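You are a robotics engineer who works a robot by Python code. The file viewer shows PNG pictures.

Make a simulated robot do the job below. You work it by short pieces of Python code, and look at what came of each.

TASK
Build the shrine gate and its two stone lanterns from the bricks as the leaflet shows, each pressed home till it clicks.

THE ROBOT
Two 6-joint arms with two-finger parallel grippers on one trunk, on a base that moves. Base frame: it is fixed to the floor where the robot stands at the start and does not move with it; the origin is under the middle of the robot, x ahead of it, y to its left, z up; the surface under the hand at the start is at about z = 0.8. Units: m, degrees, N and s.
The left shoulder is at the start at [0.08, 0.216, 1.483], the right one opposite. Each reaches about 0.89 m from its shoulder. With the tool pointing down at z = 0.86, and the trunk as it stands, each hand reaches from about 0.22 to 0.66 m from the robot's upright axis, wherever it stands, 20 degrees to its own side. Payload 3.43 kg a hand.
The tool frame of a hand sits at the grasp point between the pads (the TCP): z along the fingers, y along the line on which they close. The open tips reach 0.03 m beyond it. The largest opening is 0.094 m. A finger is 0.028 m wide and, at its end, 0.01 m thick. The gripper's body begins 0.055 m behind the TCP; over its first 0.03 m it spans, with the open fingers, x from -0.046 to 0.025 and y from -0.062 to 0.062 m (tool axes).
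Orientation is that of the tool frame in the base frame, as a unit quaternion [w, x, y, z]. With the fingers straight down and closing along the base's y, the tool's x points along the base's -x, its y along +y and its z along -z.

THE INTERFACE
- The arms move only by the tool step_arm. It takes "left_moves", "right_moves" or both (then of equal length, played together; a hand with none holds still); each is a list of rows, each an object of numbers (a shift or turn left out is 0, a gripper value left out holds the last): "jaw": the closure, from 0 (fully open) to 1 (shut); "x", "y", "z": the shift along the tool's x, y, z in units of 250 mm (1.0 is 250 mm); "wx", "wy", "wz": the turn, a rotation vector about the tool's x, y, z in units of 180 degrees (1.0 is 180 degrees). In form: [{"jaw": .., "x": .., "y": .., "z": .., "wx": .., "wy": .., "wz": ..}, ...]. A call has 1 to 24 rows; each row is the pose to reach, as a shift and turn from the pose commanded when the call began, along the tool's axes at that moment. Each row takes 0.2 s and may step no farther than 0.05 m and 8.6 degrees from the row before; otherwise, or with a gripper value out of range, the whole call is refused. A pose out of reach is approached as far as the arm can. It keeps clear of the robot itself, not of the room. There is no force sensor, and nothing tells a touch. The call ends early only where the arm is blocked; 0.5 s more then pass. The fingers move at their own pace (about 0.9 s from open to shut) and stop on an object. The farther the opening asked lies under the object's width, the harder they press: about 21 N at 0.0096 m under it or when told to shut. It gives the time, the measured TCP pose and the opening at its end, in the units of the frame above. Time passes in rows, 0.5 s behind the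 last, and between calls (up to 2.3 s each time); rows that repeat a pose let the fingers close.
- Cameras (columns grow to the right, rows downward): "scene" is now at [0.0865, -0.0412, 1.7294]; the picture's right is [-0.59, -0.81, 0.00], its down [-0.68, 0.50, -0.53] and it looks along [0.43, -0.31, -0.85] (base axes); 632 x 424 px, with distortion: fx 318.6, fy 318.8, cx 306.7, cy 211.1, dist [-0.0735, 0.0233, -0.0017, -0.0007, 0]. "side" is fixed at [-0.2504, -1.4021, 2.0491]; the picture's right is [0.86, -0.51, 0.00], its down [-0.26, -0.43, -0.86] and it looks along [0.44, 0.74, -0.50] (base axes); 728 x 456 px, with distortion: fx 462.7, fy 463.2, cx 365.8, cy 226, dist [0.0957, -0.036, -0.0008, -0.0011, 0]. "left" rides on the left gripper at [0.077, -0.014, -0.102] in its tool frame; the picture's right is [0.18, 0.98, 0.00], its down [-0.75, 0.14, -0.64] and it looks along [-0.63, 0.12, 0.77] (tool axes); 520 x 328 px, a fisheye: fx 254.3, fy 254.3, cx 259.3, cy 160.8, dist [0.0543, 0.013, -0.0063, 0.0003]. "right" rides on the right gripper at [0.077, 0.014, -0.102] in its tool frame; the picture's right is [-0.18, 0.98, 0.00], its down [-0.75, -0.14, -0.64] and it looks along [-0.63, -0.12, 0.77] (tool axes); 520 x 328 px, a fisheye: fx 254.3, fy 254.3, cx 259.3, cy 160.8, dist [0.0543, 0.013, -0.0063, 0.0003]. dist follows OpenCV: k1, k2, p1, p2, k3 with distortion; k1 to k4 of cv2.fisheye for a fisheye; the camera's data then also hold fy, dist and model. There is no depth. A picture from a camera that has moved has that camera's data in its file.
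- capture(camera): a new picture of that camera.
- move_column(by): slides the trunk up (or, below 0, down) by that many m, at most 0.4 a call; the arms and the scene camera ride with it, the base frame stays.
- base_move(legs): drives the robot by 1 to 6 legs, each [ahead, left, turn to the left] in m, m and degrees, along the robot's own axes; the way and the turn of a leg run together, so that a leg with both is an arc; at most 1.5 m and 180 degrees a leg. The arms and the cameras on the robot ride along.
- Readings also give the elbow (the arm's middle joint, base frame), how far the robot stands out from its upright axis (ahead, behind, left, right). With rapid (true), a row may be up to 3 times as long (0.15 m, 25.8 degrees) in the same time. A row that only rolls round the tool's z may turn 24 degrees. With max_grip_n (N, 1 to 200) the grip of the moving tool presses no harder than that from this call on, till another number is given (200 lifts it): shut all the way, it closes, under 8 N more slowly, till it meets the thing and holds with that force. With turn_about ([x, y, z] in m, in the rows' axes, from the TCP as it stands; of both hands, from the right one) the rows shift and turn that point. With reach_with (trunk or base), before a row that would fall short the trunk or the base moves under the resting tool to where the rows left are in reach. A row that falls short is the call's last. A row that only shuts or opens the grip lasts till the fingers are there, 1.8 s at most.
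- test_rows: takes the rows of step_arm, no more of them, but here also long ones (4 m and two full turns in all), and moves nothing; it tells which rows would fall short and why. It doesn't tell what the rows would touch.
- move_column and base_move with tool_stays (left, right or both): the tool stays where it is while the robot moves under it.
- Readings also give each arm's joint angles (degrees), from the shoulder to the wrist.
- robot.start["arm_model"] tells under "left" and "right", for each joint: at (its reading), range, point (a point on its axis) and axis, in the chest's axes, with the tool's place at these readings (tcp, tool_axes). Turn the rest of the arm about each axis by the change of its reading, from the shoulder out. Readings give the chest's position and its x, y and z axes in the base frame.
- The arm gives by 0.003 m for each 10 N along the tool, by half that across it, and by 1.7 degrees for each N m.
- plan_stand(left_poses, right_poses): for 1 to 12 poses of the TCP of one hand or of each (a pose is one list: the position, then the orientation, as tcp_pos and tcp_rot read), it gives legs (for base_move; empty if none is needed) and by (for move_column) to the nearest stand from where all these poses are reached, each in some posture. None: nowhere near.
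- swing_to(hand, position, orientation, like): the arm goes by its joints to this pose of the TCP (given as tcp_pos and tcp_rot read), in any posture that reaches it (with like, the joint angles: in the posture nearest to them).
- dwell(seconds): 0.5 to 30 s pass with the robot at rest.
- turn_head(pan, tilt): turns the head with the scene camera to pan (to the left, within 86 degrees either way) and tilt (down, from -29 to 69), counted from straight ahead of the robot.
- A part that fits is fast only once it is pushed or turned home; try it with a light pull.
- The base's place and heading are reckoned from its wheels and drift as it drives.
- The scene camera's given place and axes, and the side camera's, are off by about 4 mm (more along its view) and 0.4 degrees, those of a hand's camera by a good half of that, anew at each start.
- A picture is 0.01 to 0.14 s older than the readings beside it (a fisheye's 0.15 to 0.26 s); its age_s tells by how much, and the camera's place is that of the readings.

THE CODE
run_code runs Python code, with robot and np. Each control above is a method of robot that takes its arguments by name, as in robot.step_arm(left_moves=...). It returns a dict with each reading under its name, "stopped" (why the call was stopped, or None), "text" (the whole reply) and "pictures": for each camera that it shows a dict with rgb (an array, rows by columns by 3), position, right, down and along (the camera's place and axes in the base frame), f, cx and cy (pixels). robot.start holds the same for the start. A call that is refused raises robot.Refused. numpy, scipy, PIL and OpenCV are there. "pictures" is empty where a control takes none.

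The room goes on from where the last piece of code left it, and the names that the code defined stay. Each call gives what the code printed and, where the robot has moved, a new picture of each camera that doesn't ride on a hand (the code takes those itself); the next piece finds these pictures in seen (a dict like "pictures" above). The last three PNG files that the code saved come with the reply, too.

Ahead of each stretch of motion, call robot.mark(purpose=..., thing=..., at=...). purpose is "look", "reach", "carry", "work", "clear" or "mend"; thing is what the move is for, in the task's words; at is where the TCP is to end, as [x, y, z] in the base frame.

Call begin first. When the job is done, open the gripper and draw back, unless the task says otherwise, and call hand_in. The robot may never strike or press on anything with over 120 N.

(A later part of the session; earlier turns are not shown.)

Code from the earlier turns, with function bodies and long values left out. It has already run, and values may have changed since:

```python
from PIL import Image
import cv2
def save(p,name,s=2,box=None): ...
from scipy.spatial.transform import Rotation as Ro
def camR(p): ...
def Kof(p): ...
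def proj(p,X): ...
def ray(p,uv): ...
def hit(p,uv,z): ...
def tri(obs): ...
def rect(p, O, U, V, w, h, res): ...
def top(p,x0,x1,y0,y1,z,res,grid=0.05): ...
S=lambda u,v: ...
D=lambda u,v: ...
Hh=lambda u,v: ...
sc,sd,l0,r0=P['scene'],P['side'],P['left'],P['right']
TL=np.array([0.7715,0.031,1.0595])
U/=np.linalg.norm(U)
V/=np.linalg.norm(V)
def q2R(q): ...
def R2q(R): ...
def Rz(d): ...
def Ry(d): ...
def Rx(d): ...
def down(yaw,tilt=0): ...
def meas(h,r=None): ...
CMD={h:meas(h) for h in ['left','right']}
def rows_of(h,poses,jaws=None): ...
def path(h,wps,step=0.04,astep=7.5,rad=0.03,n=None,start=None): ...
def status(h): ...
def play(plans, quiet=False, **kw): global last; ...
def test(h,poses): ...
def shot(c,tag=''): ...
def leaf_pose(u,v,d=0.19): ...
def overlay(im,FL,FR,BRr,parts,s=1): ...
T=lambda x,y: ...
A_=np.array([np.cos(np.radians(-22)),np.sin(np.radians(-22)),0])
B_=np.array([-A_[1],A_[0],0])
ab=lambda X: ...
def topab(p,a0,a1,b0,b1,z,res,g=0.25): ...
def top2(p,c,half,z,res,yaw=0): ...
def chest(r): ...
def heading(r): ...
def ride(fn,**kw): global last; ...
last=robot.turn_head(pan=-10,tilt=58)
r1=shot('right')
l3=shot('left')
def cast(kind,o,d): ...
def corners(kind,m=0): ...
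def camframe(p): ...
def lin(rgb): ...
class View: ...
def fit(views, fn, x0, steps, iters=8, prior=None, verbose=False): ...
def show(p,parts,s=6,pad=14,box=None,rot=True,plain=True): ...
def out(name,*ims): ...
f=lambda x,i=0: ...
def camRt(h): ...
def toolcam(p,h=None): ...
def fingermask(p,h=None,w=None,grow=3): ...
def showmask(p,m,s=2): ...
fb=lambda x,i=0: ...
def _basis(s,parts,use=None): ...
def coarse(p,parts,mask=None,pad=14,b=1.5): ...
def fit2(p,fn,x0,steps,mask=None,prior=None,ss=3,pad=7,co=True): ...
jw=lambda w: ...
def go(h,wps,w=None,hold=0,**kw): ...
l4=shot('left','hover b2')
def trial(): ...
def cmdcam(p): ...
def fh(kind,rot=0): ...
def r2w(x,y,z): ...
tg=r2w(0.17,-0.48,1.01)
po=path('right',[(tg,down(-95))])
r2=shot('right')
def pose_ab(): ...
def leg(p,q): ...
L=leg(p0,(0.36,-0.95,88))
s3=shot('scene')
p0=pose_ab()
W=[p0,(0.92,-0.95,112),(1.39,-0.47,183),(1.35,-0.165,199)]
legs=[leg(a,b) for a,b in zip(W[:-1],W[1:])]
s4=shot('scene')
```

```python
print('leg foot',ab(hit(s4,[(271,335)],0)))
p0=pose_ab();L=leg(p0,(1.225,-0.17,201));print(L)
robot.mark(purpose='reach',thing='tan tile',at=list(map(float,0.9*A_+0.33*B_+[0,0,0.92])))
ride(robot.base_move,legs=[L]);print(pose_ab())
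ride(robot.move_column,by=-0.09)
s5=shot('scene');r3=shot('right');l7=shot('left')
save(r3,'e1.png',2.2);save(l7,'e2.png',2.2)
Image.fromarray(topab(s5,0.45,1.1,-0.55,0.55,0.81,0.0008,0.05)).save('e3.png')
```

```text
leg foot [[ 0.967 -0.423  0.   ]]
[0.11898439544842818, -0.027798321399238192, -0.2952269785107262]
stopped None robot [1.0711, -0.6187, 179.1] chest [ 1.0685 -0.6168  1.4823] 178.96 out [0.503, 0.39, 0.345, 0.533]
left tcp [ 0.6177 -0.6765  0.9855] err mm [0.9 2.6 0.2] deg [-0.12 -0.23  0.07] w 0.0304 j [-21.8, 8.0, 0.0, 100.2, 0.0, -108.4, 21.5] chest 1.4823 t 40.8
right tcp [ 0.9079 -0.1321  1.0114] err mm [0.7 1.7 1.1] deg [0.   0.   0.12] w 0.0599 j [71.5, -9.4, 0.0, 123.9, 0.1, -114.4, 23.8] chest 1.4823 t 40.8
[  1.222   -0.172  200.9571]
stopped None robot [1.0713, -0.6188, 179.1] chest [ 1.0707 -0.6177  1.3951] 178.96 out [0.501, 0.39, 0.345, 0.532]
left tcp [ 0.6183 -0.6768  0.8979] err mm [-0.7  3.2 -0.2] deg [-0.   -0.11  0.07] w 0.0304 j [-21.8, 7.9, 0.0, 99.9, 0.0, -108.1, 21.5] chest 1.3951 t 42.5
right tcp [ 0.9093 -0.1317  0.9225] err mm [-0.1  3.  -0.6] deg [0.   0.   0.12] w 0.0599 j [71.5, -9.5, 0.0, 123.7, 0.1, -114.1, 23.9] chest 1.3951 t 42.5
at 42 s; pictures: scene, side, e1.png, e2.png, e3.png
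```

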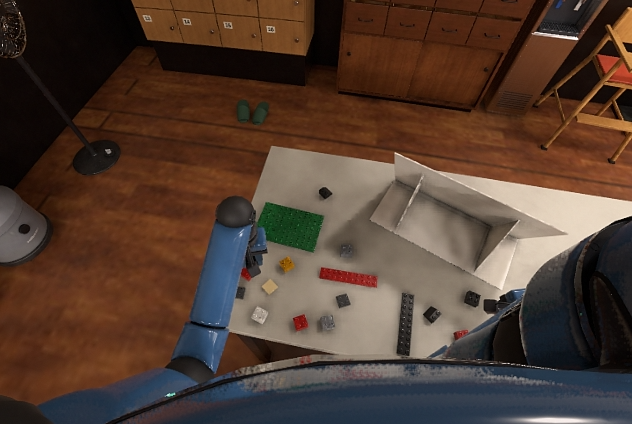

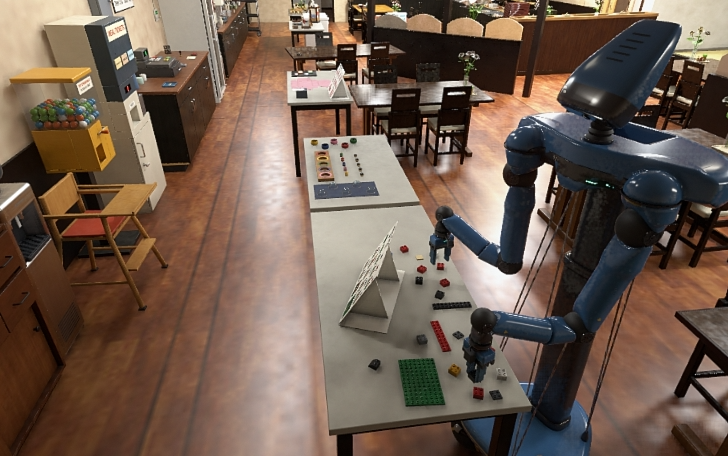

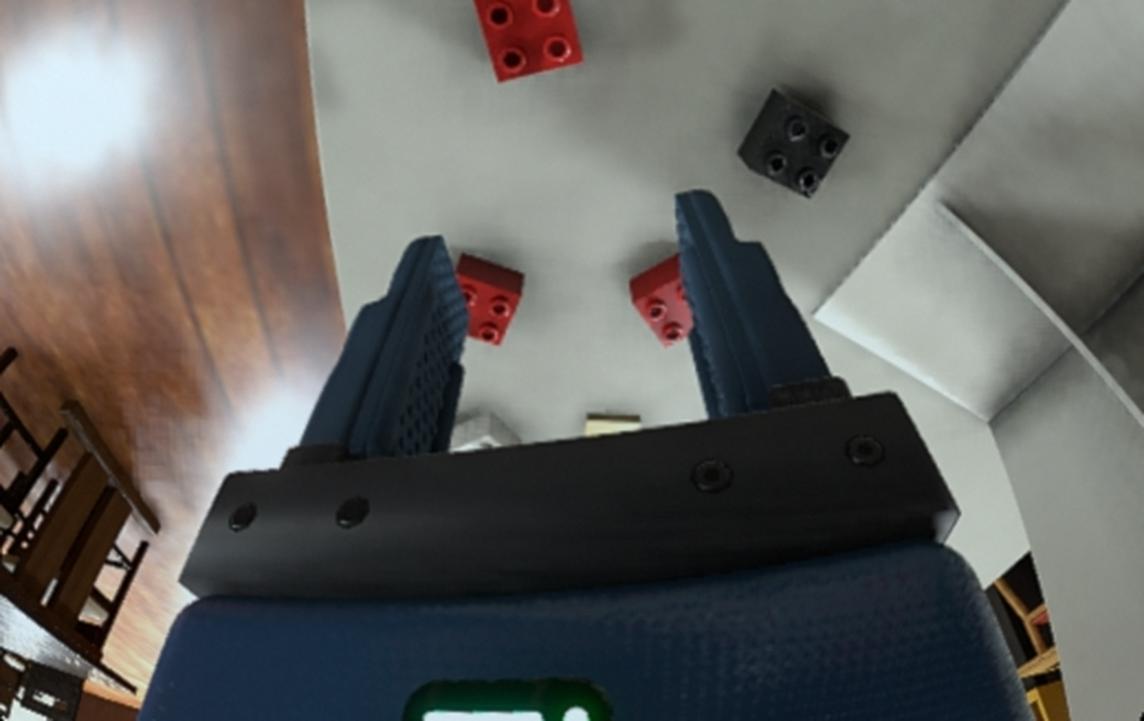

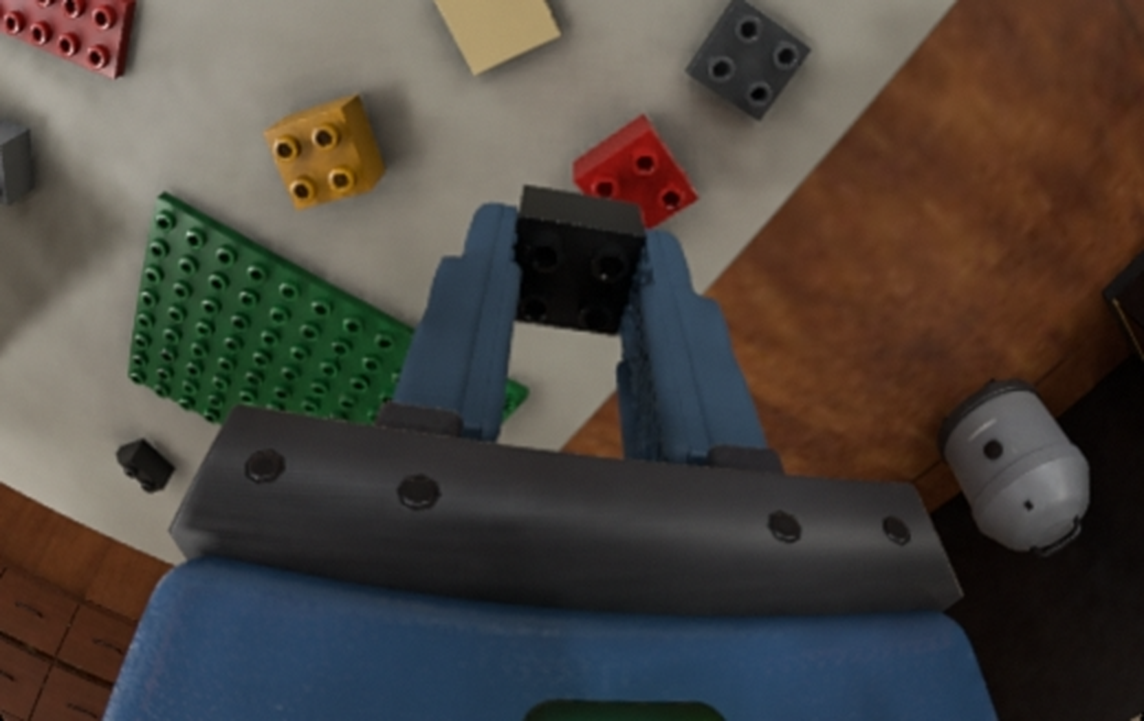

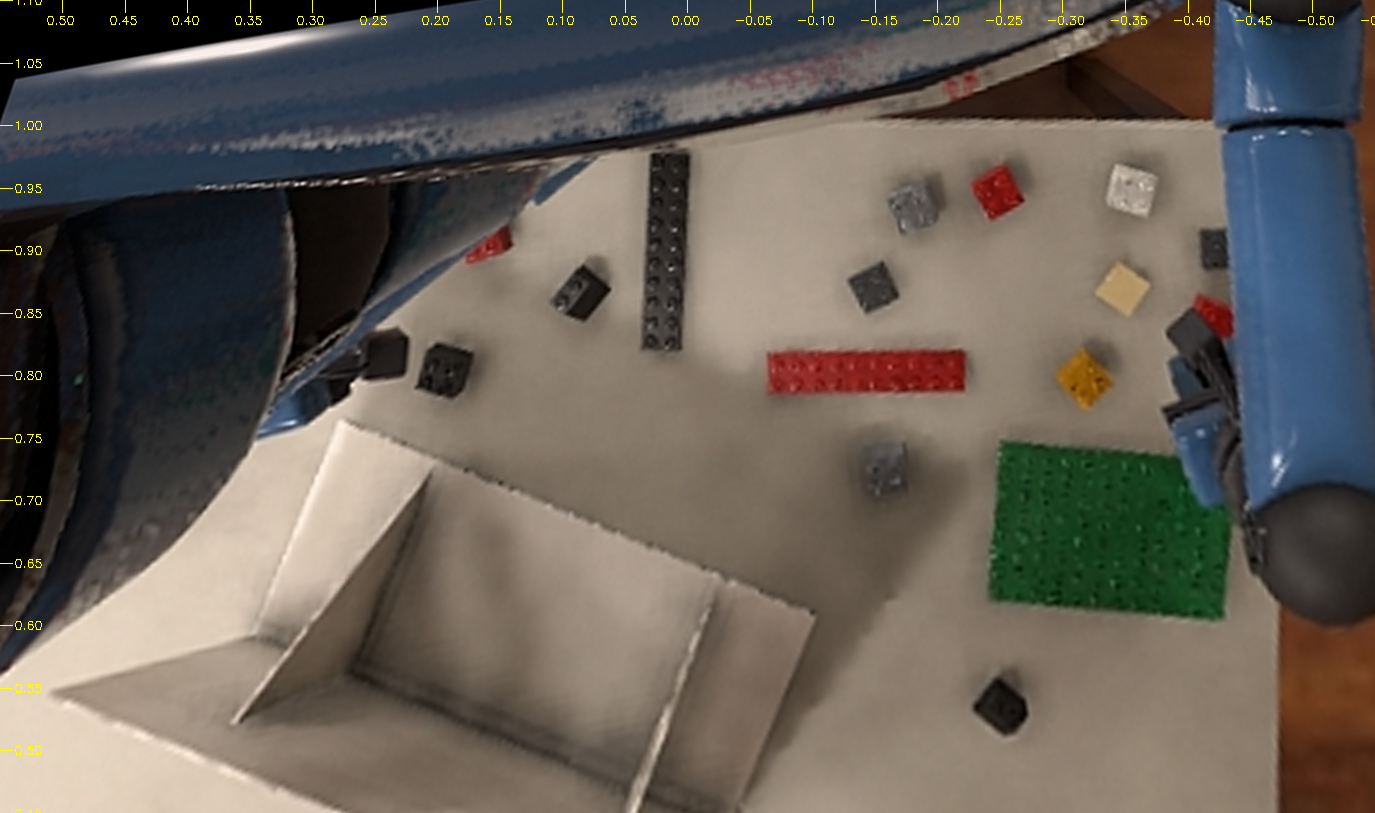

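```python
for h in CMD: CMD[h]=(CMD[h][0]+[0,0.0025,0],CMD[h][1])
r3['cmd']=CMD['right'];l7['cmd']=CMD['left']
ZT=0.80
W2=lambda a,b,z=0:a*A_+b*B_+np.array([0,0,z])
def find(p,kind,c,yaws=None,mask=None,z=None,st=1.0):
    z=ZT if z is None else z
    fn=lambda x,i=0:[(kind,np.array([x[0],x[1],z]),Rz(x[2]))]
    if yaws is None: yaws={'slope':range(0,360,30),'beam':range(0,180,30)}.get(kind,(0,30,60))
    best=None;steps=np.array([4e-4,4e-4,1.0 if kind not in('beam','base') else 0.3])*st
    v0=coarse(p,fn([c[0],c[1],list(yaws)[0]]),mask,pad=10,b=1.0);v1=View(p,fn([c[0],c[1],list(yaws)[0]]),ss=3,mask=mask,pad=9)
    for y in yaws:
        x,_,e=fit([v0],fn,[c[0],c[1],y],steps*2,iters=8)
        x,_,e=fit([v1],fn,x,steps,iters=5)
        if best is None or e[0]>best[1]: best=(x,e[0])
    return best
init={'tan2':('tile',.869,-.348),'yellow':('brick',.798,-.318),'white2':('brick',.948,-.356),'redA':('brick',.947,-.249),'grayA':('brick',.935,-.181),'darkA':('plate',.871,-.15),'grayB':('brick',.725,-.16),'rbeam':('beam',.803,-.143),'kbeam':('beam',.90,.017),'slope1':('slope',.866,.086),'black1':('brick',.804,.194),'redB':('brick',.911,.164),'redC':('brick',.837,.278),'slope2':('slope',.535,-.25),'base':('base',.675,-.342)}
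PT={}
for n,(k,a,b) in init.items():
    ys={'rbeam':[68],'kbeam':[-24],'base':[63]}.get(n)
    x,e=find(s4,k,W2(a,b),ys,st=2);PT[n]=[k,x];print(n,x,ab([x[0],x[1],0])[0],e)
part=lambda n:(PT[n][0],np.array([PT[n][1][0],PT[n][1][1],ZT]),Rz(PT[n][1][2]))
out('f1.png',show(s4,[part(n) for n in PT],5,rot=False,plain=False))
for n,p in[('black1',r3),('redC',r3),('yellow',l7),('base',l7)]:
    x,e=find(cmdcam(p),PT[n][0],PT[n][1],[PT[n][1][2]],fingermask(p));print(n,x,x-PT[n][1],e)
```

```text
tan2 [ 0.6772 -0.65   34.5214] [ 0.871 -0.349  0.   ] 0.271
yellow [ 0.6226 -0.5954 20.3124] [ 0.8   -0.319  0.   ] 0.367
white2 [ 0.747  -0.6854 54.6455] [ 0.949 -0.356  0.   ] 0.426
redA [ 0.7869 -0.5861  7.271 ] [ 0.949 -0.249  0.   ] 0.671
grayA [ 0.8034 -0.5226  0.7822] [ 0.941 -0.184  0.   ] 0.164
darkA [ 0.7507 -0.4649  3.7942] [ 0.87 -0.15  0.  ] 0.759
grayB [ 0.6102 -0.4284 35.92  ] [ 0.726 -0.169  0.   ] 0.106
rbeam [ 0.6894 -0.4343 68.9269] [ 0.802 -0.144  0.   ] 0.774
kbeam [  0.8397  -0.3194 -24.6289] [0.898 0.018 0.   ] 0.786
slope1 [  0.8342  -0.2457 208.6651] [0.866 0.085 0.   ] 0.763
black1 [ 0.8192 -0.1228 52.207 ] [0.806 0.193 0.   ] 0.71
redB [ 0.9085 -0.1932 81.434 ] [0.915 0.161 0.   ] 0.507
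redC [ 0.8813 -0.0601 17.9767] [0.84  0.274 0.   ] 0.669
slope2 [  0.4008  -0.4327 120.8048] [ 0.534 -0.251  0.   ] 0.812
base [ 0.4986 -0.5689 63.0778] [ 0.675 -0.341  0.   ] 0.629
black1 [ 0.8207 -0.1153 51.2381] [ 0.0016  0.0075 -0.9689] 0.621
redC [ 0.8828 -0.0529 17.5669] [ 0.0015  0.0071 -0.4099] 0.618
yellow [ 0.6203 -0.587  19.4709] [-0.0024  0.0084 -0.8415] 0.702
base [ 0.4939 -0.5594 62.829 ] [-0.0047  0.0096 -0.2488] 0.518
at 42 s; pictures: f1.png
```

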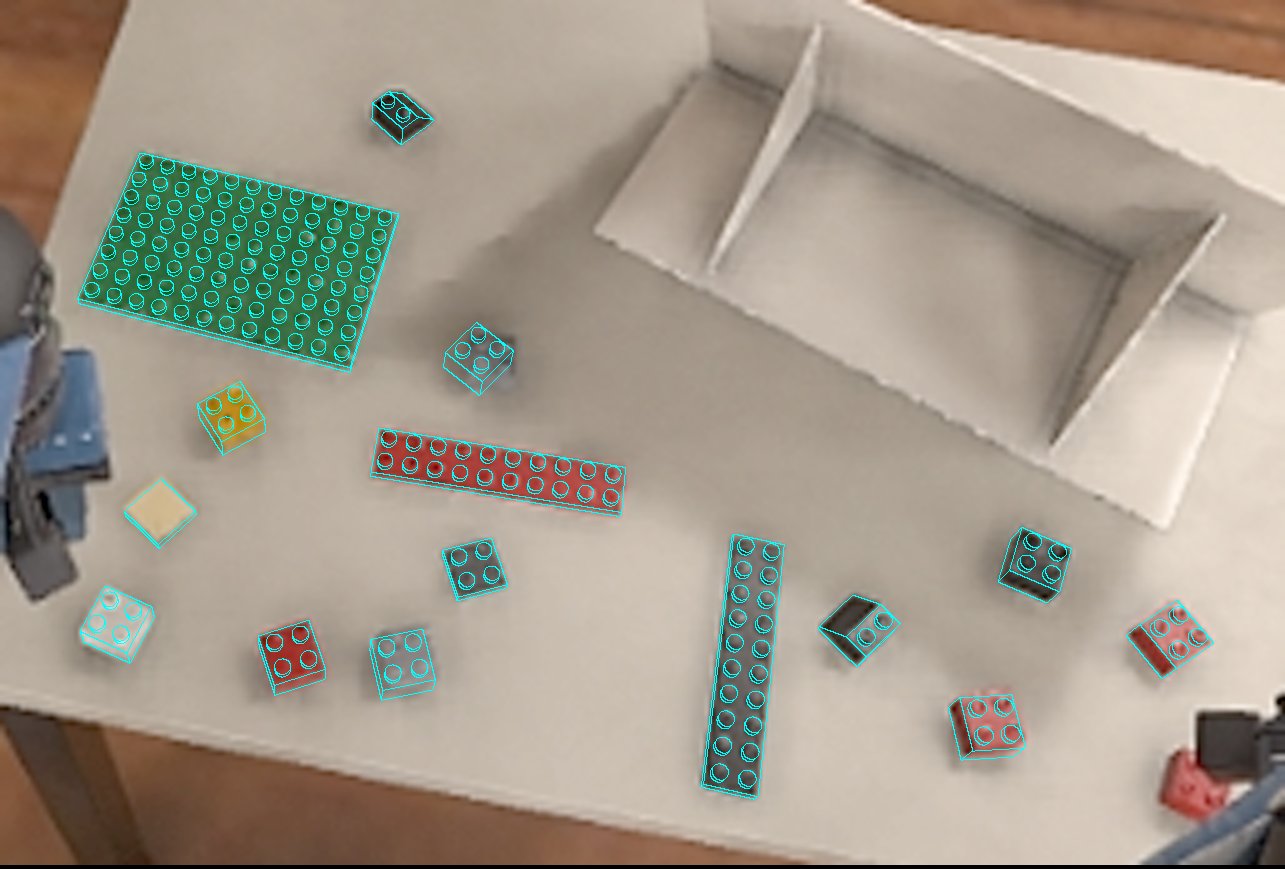

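```python
for n in PT: PT[n][1]=PT[n][1]+[-0.001,0.008,-0.4]
qr,ql=cmdcam(r3),cmdcam(l7);mr,ml=fingermask(r3),fingermask(l7)
for n,k,q,m,uv in[('redD','brick',qr,mr,(487/2.2,300/2.2)),('redB','brick',qr,mr,(527/2.2,25/2.2)),('redF','brick',ql,ml,(636/2.2,178/2.2)),('darkB','plate',ql,ml,(750/2.2,60/2.2))]:
    x,e=find(q,k,hit(q,[uv],ZT+0.012)[0],None,m);PT[n]=[k,x];print(n,x,e)
x,e=find(cmdcam(s5) if False else s5,'brick',W2(.725,-.16),[55,65,75],st=1);print('grayB',x,e);PT['grayB'][1]=x+[-0.001,0.008,0]
x,e=find(s5,'brick',W2(.935,-.181),[75,85],st=1);print('grayA',x,e);PT['grayA'][1]=x+[-0.001,0.008,0]
sidept={'redC':D(560,296),'black1':D(546,352),'redB':D(675,363),'redD':D(653,282),'yellow':D(723,800),'redA':D(894,704)}
SP={n:find(sd,PT[n][0],hit(sd,[uv],0.805)[0],[PT[n][1][2]],st=2,z=0.796)[0] for n,uv in sidept.items()}
for n in SP: print(n,PT[n][1]-SP[n])
off=np.mean([(PT[n][1]-SP[n])[:2] for n in('redC','black1','redB','redD')],0)
for n,k,uv in[('tan1','tile',D(548,237)),('white1','brick',D(620,218)),('redE','brick',D(472,194))]:
    x,e=find(sd,k,hit(sd,[uv],0.80 if k=='tile' else 0.807)[0],None,st=2,z=0.796);print(n,x,e);PT[n]=[k,x+[off[0],off[1],0]]
out('f2.png',show(qr,[part(n) for n in ('redB','redC','redD','black1','tan1','white1','redE')],3,box=(150,0,420,240)),show(ql,[part(n) for n in('base','yellow','tan2','redF','darkB')],3,box=(40,0,400,220)))
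out('f3.png',show(s3,[],8,box=(325,65,415,150),rot=False,plain=False))
```

```text
redD [ 0.9707 -0.0792 49.8804] 0.804
redB [ 0.9084 -0.1862 -3.9127] 0.789
redF [ 0.624  -0.7002 46.6029] 0.521
darkB [  0.674   -0.7304 -19.4664] 0.721
grayB [ 0.6084 -0.4245 96.6931] 0.13
grayA [  0.7991  -0.5249 107.6314] 0.128
redC [ 0.0172 -0.0112  3.9538]
black1 [ 0.0172 -0.0113  0.9464]
redB [ 0.0201 -0.0116  1.9332]
redD [ 0.0209 -0.0123 -2.4015]
yellow [ 0.0217 -0.0102  1.4881]
redA [ 0.0206 -0.0078  0.4237]
tan1 [ 0.9049  0.0319 44.1687] 0.111
white1 [ 0.9777  0.0173 -3.5537] 0.148
redE [ 0.891   0.1392 85.0586] 0.893
at 42 s; pictures: f3.png
```

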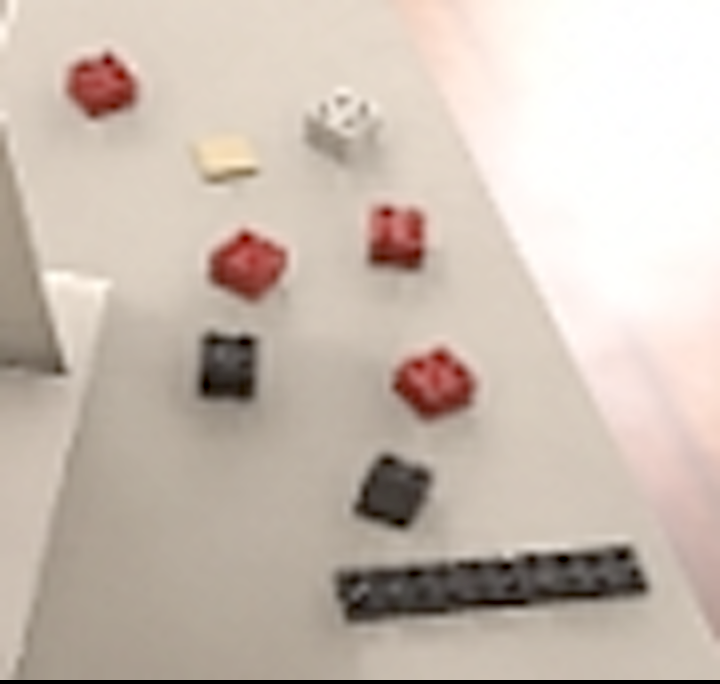

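```python
def out(name,*ims):
    W=max(i.shape[1] for i in ims)
    im=np.vstack([np.pad(i,((0,4),(0,W-i.shape[1]),(0,0))) for i in ims]);k=min(1,1900/max(im.shape[:2]))
    if k<1: im=cv2.resize(im,None,fx=k,fy=k,interpolation=cv2.INTER_AREA)
    Image.fromarray(im).save(name)
e=hit(qr,[(587/2.2-.27,413/2.2-.27),(641/2.2-.27,414/2.2-.27)],ZT);print(e,np.degrees(np.arctan2(*(e[1]-e[0])[1::-1])))
d=(e[1]-e[0]);d/=np.linalg.norm(d);nrm=np.array([d[1],-d[0],0]);c=e.mean(0)+0.016*nrm;print(c,PT['tan1'])
PT['tan1'][1]=np.array([c[0],c[1],np.degrees(np.arctan2(d[1],d[0]))%90])
PT['grayB'][1]=np.r_[(W2(.725,-.16))[:2]+[-.001,.008],63];PT['grayA'][1]=np.r_[(W2(.935,-.181))[:2]+[-.001,.008],80]
out('f2.png',show(qr,[part(n) for n in ('redB','redC','redD','black1','tan1','white1','redE')],3,box=(150,0,420,240)),show(ql,[part(n) for n in('base','yellow','tan2','redF','darkB','grayB','slope2')],2,box=(0,0,400,240)))
for n in PT: print(n,PT[n][1])
print(last['text'])
```

```text
[[0.9462 0.0181 0.8   ]
 [0.9164 0.0283 0.8   ]] 161.06074881251538
[0.9365 0.0383 0.8   ] ['tile', array([ 0.9237,  0.0203, 44.1687])]
tan2 [ 0.6762 -0.642  34.1214]
yellow [ 0.6216 -0.5874 19.9124]
white2 [ 0.746  -0.6774 54.2455]
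redA [ 0.7859 -0.5781  6.871 ]
grayA [ 0.7981 -0.5101 80.    ]
darkA [ 0.7497 -0.4569  3.3942]
grayB [ 0.6113 -0.4119 63.    ]
rbeam [ 0.6884 -0.4263 68.5269]
kbeam [  0.8387  -0.3114 -25.0289]
slope1 [  0.8332  -0.2377 208.2651]
black1 [ 0.8182 -0.1148 51.807 ]
redB [ 0.9084 -0.1862 -3.9127]
redC [ 0.8803 -0.0521 17.5767]
slope2 [  0.3998  -0.4247 120.4048]
base [ 0.4976 -0.5609 62.6778]
redD [ 0.9707 -0.0792 49.8804]
redF [ 0.624  -0.7002 46.6029]
darkB [  0.674   -0.7304 -19.4664]
tan1 [ 0.9365  0.0383 71.0607]
white1 [ 0.9965  0.0057 -3.5537]
redE [ 0.9098  0.1276 85.0586]
clock: 42.5
left_tcp_pos: [0.6183, -0.6768, 0.8979]
left_tcp_rot: [0.0, 1.0, -0.012, 0.001]
left_grip_width: 0.0304
left_joint angles: [-21.8, 7.9, 0.0, 99.9, 0.0, -108.1, 21.5]
left_elbow: [0.9076, -0.7996, 1.0399]
right_tcp_pos: [0.9093, -0.1317, 0.9225]
right_tcp_rot: [0.0, -0.667, 0.745, 0.0]
right_grip_width: 0.0599
right_joint angles: [71.5, -9.5, 0.0, 123.7, 0.1, -114.1, 23.9]
right_elbow: [1.0015, -0.4238, 1.0332]
trunk travel left (down, up): [-0.724, 0.116]
robot x, y, heading: [1.0713, -0.6188, 179.1]
stands out: [0.501, 0.39, 0.345, 0.532]
chest position: [1.0707, -0.6177, 1.3951]
chest axes: [[-0.9998, 0.0182, 0.0001], [-0.0182, -0.9998, 0.0], [0.0001, 0.0, 1.0]]
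head pan, tilt: [-10.1, 57.9]
at 42 s; pictures: f2.png
```

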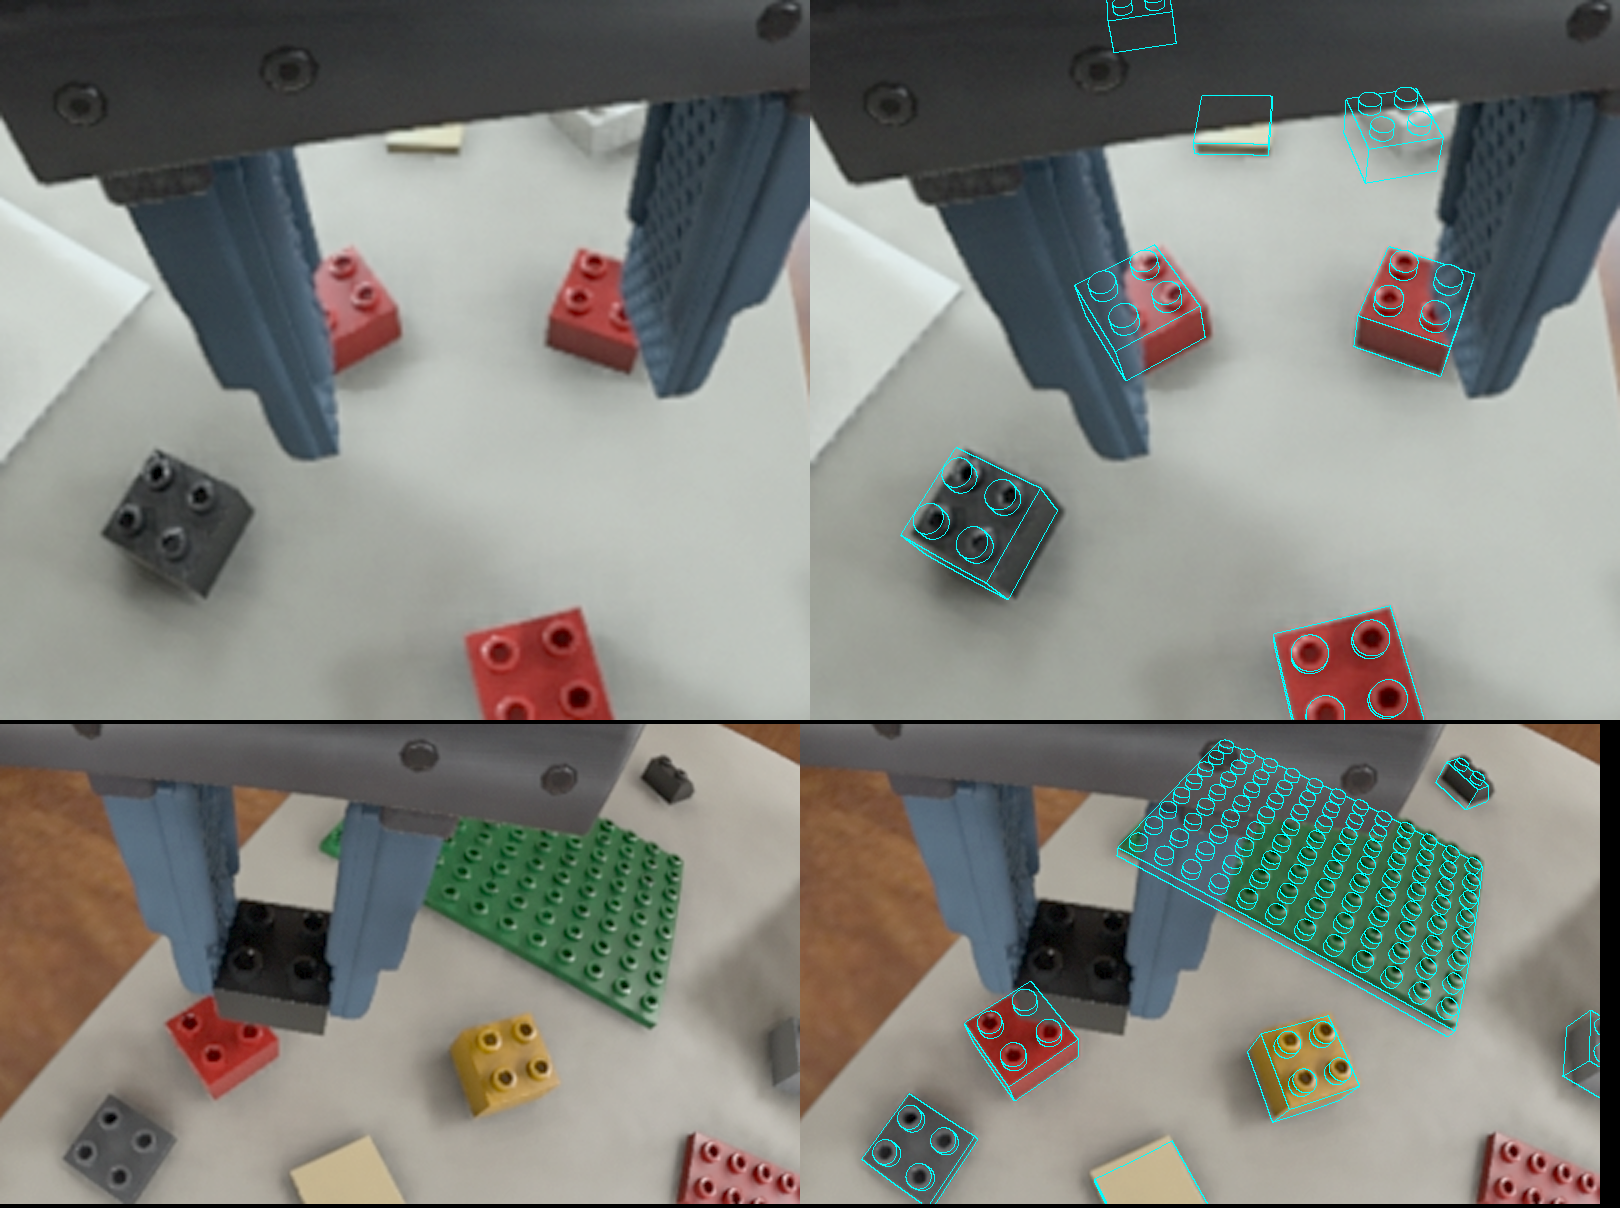

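```python
PT['white1'][1]=np.array([1.003,0.028,20.])
DR=np.array([0.019,-0.011,0])
LEAF=np.array([TL+DR+u*U+v*V for u in np.linspace(0,0.415,30) for v in np.linspace(0,0.305,20)])
def elbow(h,p,R):
    c=np.array(last['chest position']);sh=c+Rz(heading(last))@[0.08,0.216 if h=='left' else -0.216,0]
    w=p-0.205*R[:,2];d=w-sh;r=np.hypot(d[0],d[1]);L=min(np.linalg.norm(d),0.6839);u=np.array([d[0]/r,d[1]/r,0])
    a=np.arctan2(r,-d[2])-np.arccos(np.clip((0.364**2+L*L-0.32**2)/(2*0.364*L),-1,1))
    return sh,sh+0.364*(np.sin(a)*u-[0,0,np.cos(a)]),w
def spheres(h,p,R):
    sy=-0.014 if h=='left' else 0.014
    loc=[(0,.03,.005,.025),(0,-.03,.005,.025),(0,.04,-.03,.025),(0,-.04,-.03,.025),(-.01,.035,-.08,.045),(-.01,-.035,-.08,.045),(0,0,-.13,.045),(0,0,-.205,.048),(.087,sy,-.115,.028),(.05,sy,-.14,.02)]
    S_=[np.r_[p+R@np.array(l[:3]),l[3]] for l in loc];sh,e,w=elbow(h,p,R)
    S_+=[np.r_[w+(e-w)*t,0.045] for t in np.linspace(0.15,1,7)]+[np.r_[e+(sh-e)*t,0.055] for t in(0.2,0.5,0.8)]
    return np.array(S_)
def clear(plans):
    n=max(len(v) for v in plans.values());o={'leaf':9,'arms':9}
    for i in range(n):
        S_={h:spheres(h,*(plans[h][min(i,len(plans[h])-1)] if h in plans else CMD[h])) for h in CMD}
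        a,b=S_['left'],S_['right']
        o['arms']=min(o['arms'],(np.linalg.norm(a[:,None,:3]-b[None,:,:3],axis=2)-a[:,None,3]-b[None,:,3]).min())
        for s_ in(a,b): o['leaf']=min(o['leaf'],(np.linalg.norm(s_[:,None,:3]-LEAF[None],axis=2)-s_[:,None,3]).min())
    return {k:round(float(v),3) for k,v in o.items()}
ERR={'left':[],'right':[]}
_status=status
def status(h):
    _status(h);p,R=meas(h);ERR[h].append(np.r_[(p-CMD[h][0])*1000,np.degrees(Ro.from_matrix(R@CMD[h][1].T).as_rotvec())])
CMD['right']=(CMD['right'][0]-[0,0,0.001],CMD['right'][1]);r3['cmd']=CMD['right']
x=PT['tan1'][1];hv=np.array([x[0],x[1],0.85])
pr=path('right',[(hv+[0,-0.01,0.04],down(x[2]+3)),(hv,down(x[2]))])
pl=path('left',[((0.60,-0.83,0.90),down(160))],n=len(pr))
print(clear({'right':pr,'left':pl}),test('right',pr),test('left',pl))
robot.mark(purpose='reach',thing='tan tile',at=[float(x[0]),float(x[1]),0.8325])
play({'right':(pr,[jw(0.05)]*len(pr)),'left':(pl,None)})
p=shot('right','hover tan1');q=cmdcam(p)
ff=lambda k:(lambda x,i=0:[(k,np.array(x[:3]),Rz(x[3]))])
x,sd_,ex,xc=fit2(q,ff('tile'),[x[0],x[1],ZT,x[2]],[2e-4,2e-4,2e-4,0.6],fingermask(p),ss=4,prior=[.01,.01,.003,10]);print(x,xc,sd_,ex)
out('g1.png',show(q,ff('tile')(x),7,pad=30),showmask(p,fingermask(p,grow=0),3))
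```

```text
{'leaf': 0.088, 'arms': 0.298} every row is in reach every row is in reach
right tcp [0.9354 0.0363 0.8488] err mm [-1.1 -2.  -1.2] deg [0.03 0.16 0.13] w 0.0499 j [81.4, 13.7, 0.0, 83.3, 0.1, -97.0, 26.4] chest 1.3951 t 44.4
left tcp [ 0.5995 -0.8297  0.8988] err mm [-0.5  0.3 -1.2] deg [-0.25 -0.07  0.19] w 0.0304 j [0.5, 5.9, 0.0, 102.4, -0.3, -108.5, -19.4] chest 1.3951 t 44.4
[ 0.9397  0.0457  0.7937 69.0137] [ 0.9399  0.046   0.7923 69.5071] [0.0001 0.0002 0.0004 0.271 ] [0.468]
at 44 s; pictures: scene, side, g1.png
```

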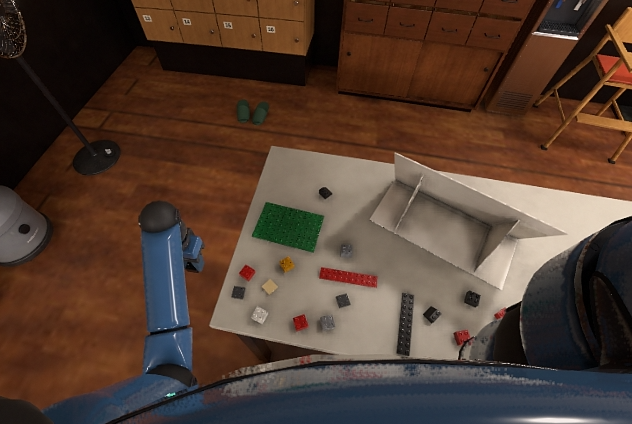

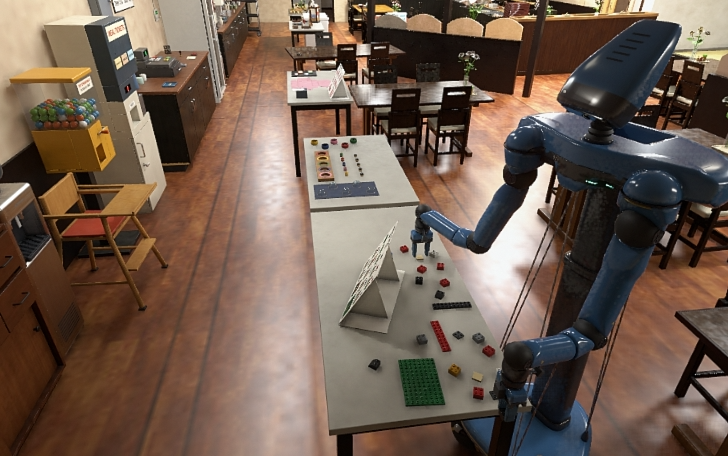

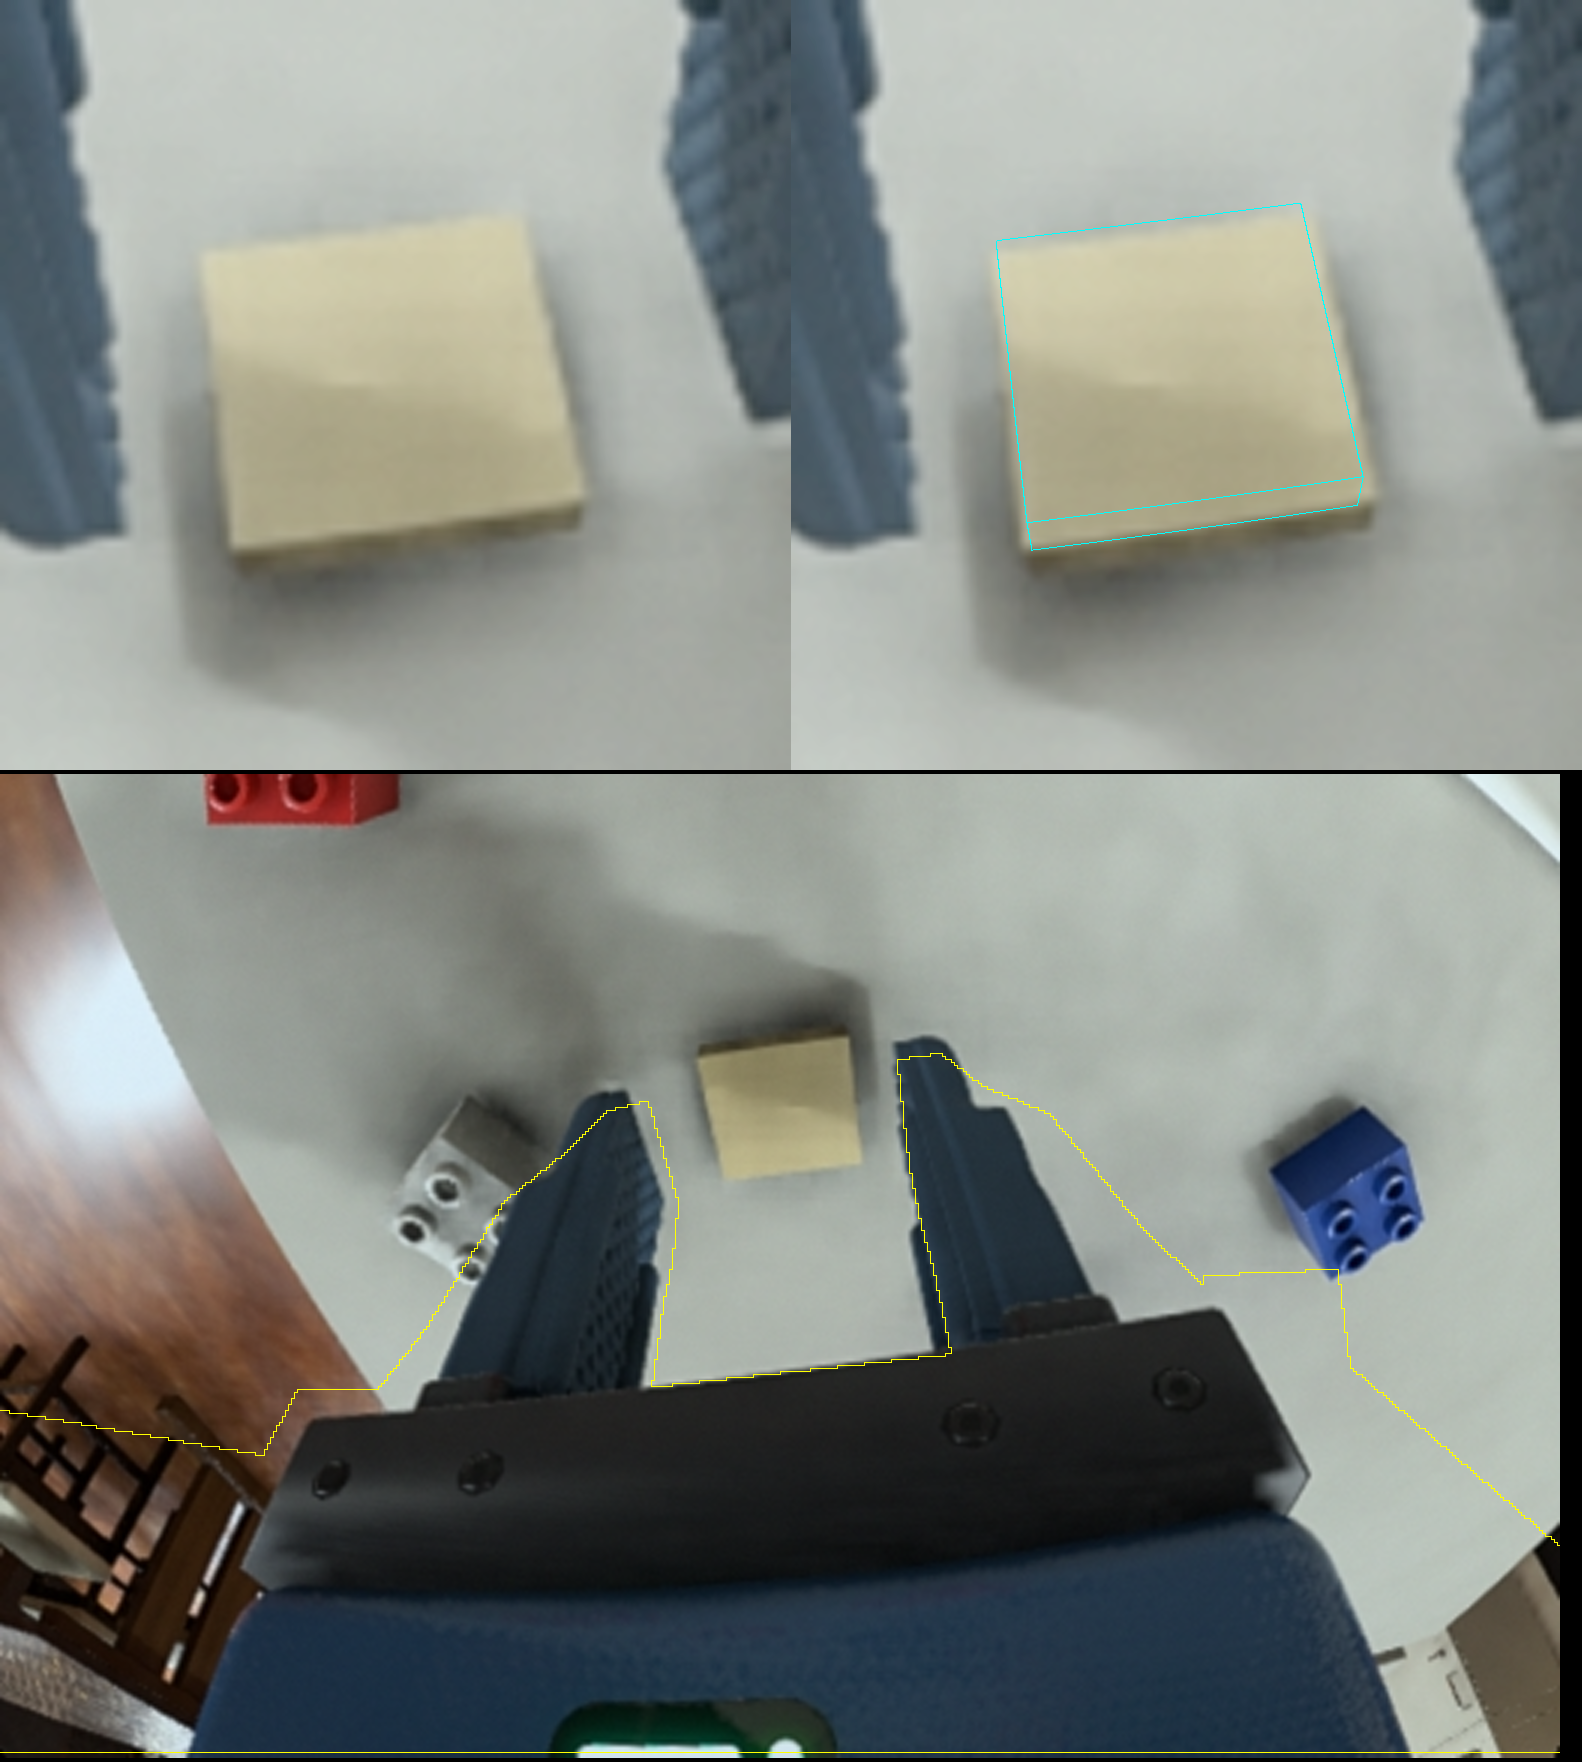

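```python
def recolor(p,bg,wl=0.2,gain=2.0):
    b=np.array(bg,float);b=lin(b);b/=np.linalg.norm(b)
    q=dict(p);q['M']=gain*(np.eye(3)-(1-wl)*np.outer(b,b));return q
_vinit=View.__init__
def _init(s,p,parts,pad=9,ss=3,mask=None,sig=0.72,hp=3.0):
    _vinit(s,p,parts,pad,ss,mask,sig,hp)
    if 'M' in p: s.Y=(s.Y@p['M']).astype(np.float32)
View.__init__=_init
def bgcol(p,parts,mask=None):
    m=np.zeros(p['rgb'].shape[:2],np.uint8)
    for k,t,R in parts: cv2.fillConvexPoly(m,cv2.convexHull(proj(p,corners(k)@R.T+t).astype(np.int32)),1)
    ring=(cv2.dilate(m,np.ones((25,25),np.uint8))>0)&(cv2.dilate(m,np.ones((11,11),np.uint8))==0)
    if mask is not None: ring&=mask
    return np.median(p['rgb'][ring],0)
ptan1=p
x0=[0.9365,0.0383,ZT,69]
for wl in(0.1,0.25):
    qq=recolor(q,bgcol(q,ff('tile')(x0),fingermask(p)),wl)
    x,sd_,ex,xc=fit2(qq,ff('tile'),x0,[2e-4,2e-4,2e-4,0.6],fingermask(p),ss=4,prior=[.01,.01,.003,10]);print(x,xc,sd_,ex)
out('g1.png',show(q,ff('tile')(x),7,pad=20))
def crop(p,c,hw=30,s=12):
    u0,v0=int(c[0]-hw),int(c[1]-hw);im=cv2.resize(p['rgb'][v0:v0+2*hw,u0:u0+2*hw],None,fx=s,fy=s,interpolation=cv2.INTER_CUBIC)
    im=(255*(im/255.)**0.6).astype(np.uint8)
    for k in range(0,2*hw):
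        if (u0+k)%10==0: cv2.line(im,(k*s+s//2,0),(k*s+s//2,10),(255,255,0),1);cv2.putText(im,str(u0+k),(k*s-8,24),0,0.45,(255,255,0),1)
        if (v0+k)%10==0: cv2.line(im,(0,k*s+s//2),(10,k*s+s//2),(255,255,0),1);cv2.putText(im,str(v0+k),(12,k*s+10),0,0.45,(255,255,0),1)
    qt=toolcam(p)
    for sy in(-1,1):
        uv=proj(qt,[[x,sy*p['w']/2,z] for x,z in[(0.014,0.0),(0.014,0.03),(-0.014,0.03),(-0.014,0.0)]])
        cv2.polylines(im,[((uv-[u0,v0]+.5)*s).astype(np.int32)],False,(0,255,255),1)
    return im
r1['cam']='right'
out('g2.png',np.hstack([crop(r1,(178,135),36,11),crop(r1,(340,105),36,11)]),np.hstack([crop(l3,(178,105),36,11),crop(l3,(340,135),36,11)]))
```

```text
[ 0.9373  0.0404  0.8005 68.9635] [ 0.938   0.0418  0.7984 68.8539] [0.     0.0001 0.0001 0.1124] [0.868]
[ 0.9373  0.0405  0.8003 68.9912] [ 0.9384  0.0428  0.797  69.2323] [0.0001 0.0001 0.0002 0.1365] [0.806]
at 44 s; pictures: g1.png, g2.png
```

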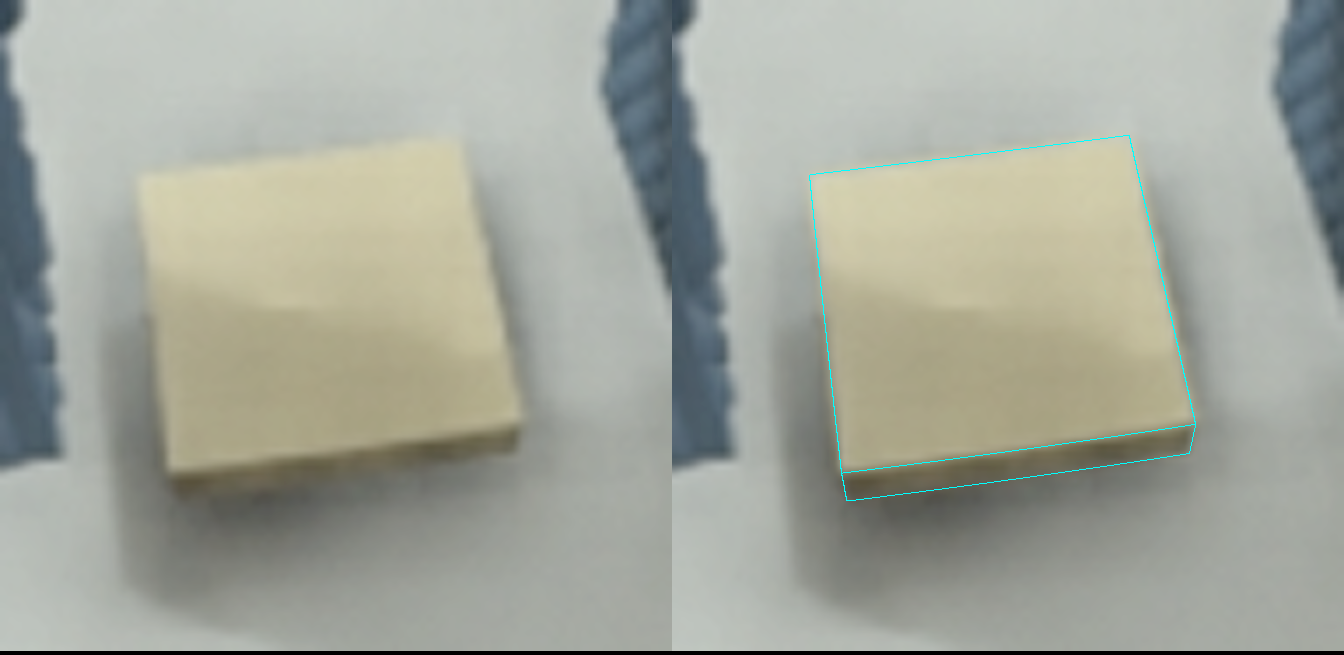

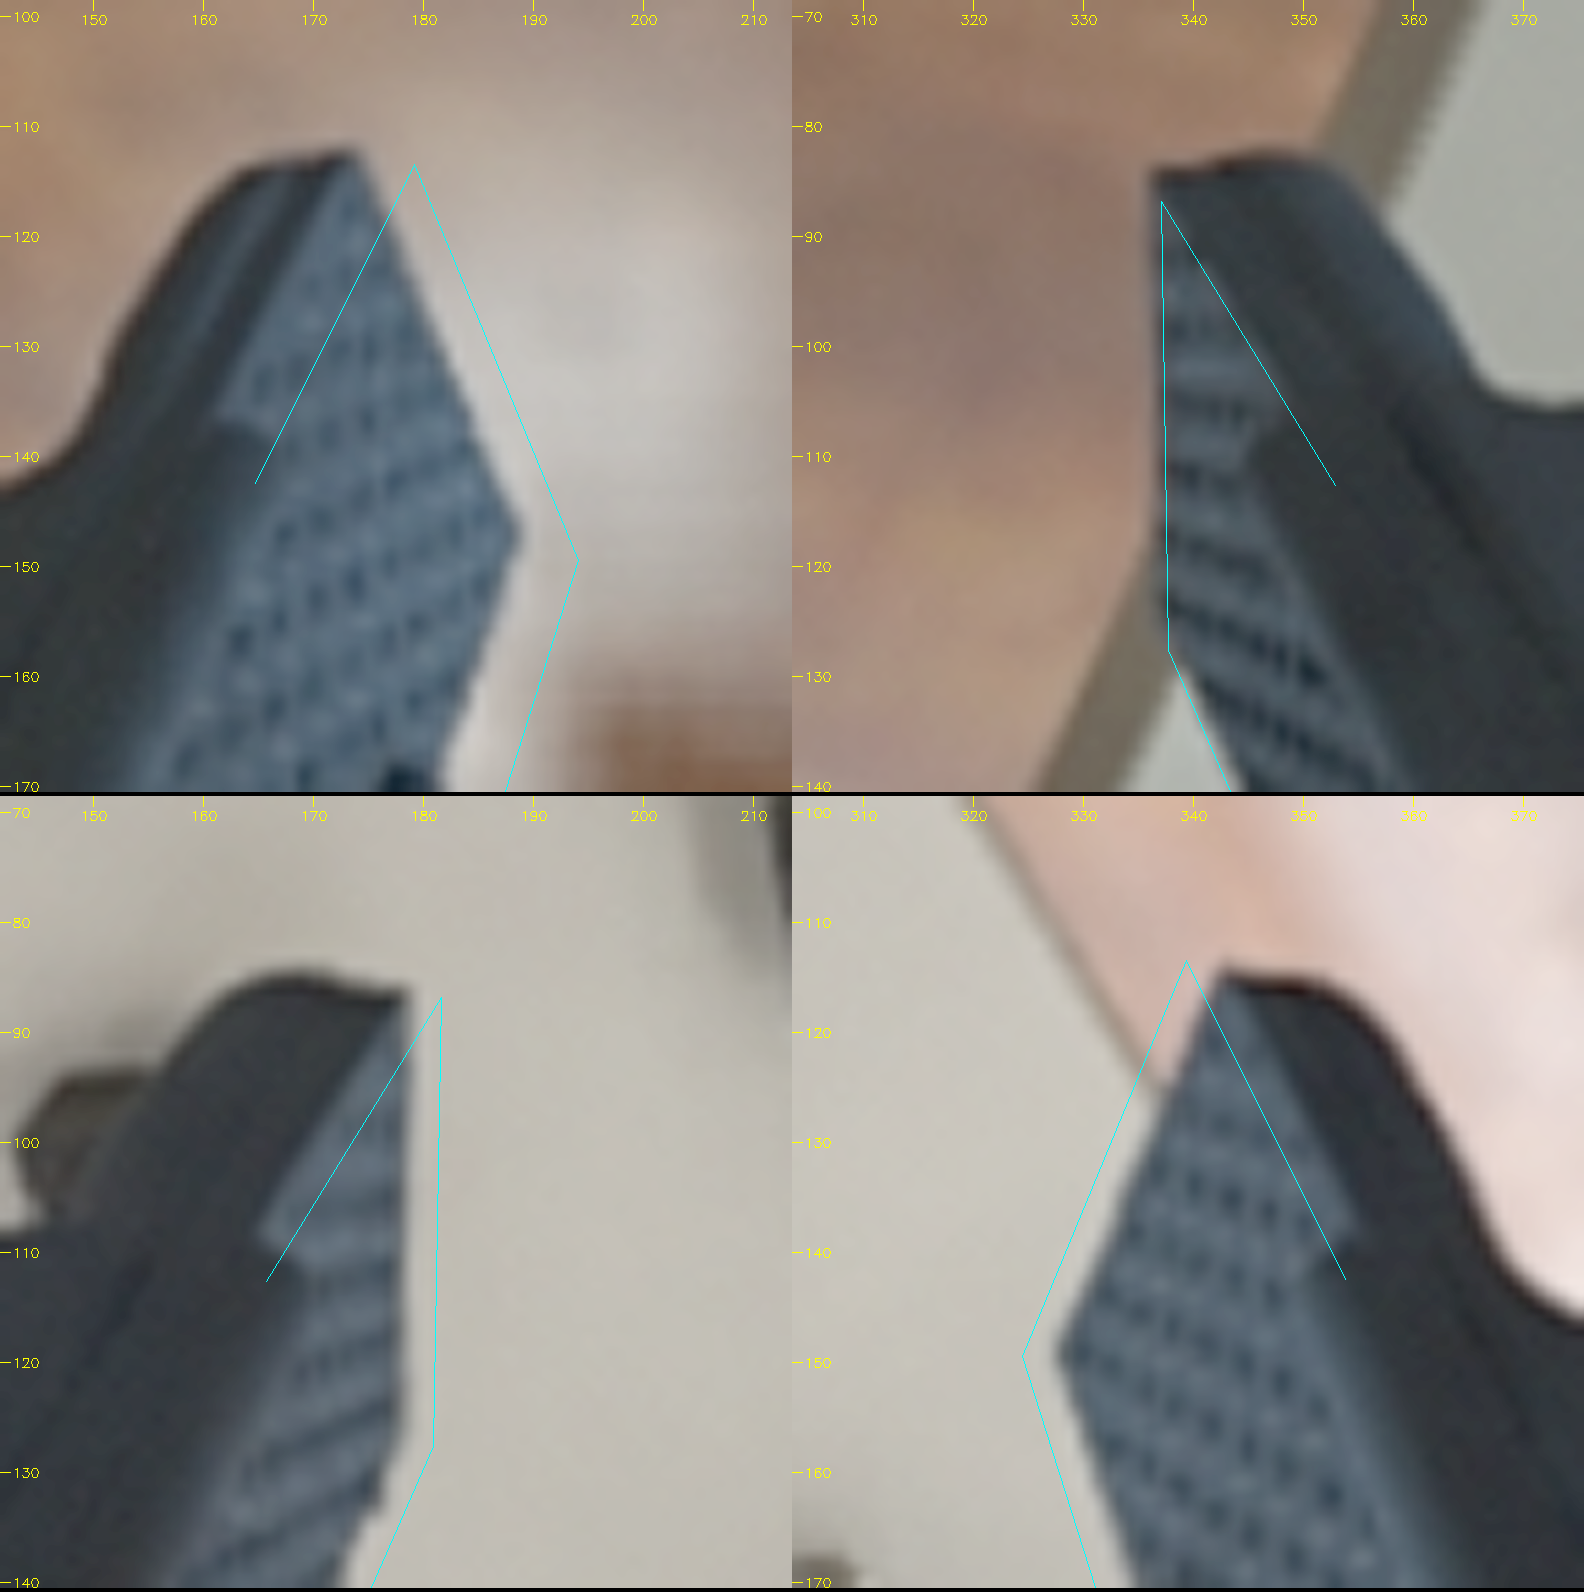

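```python
xtan1=x
out('g2.png',np.hstack([crop(ptan1,(212,125),36,11),crop(ptan1,(305,110),36,11)]),np.hstack([crop(l4,(208,112),36,11),crop(l4,(310,130),36,11)]))
```

```text
at 44 s; pictures: g2.png
```

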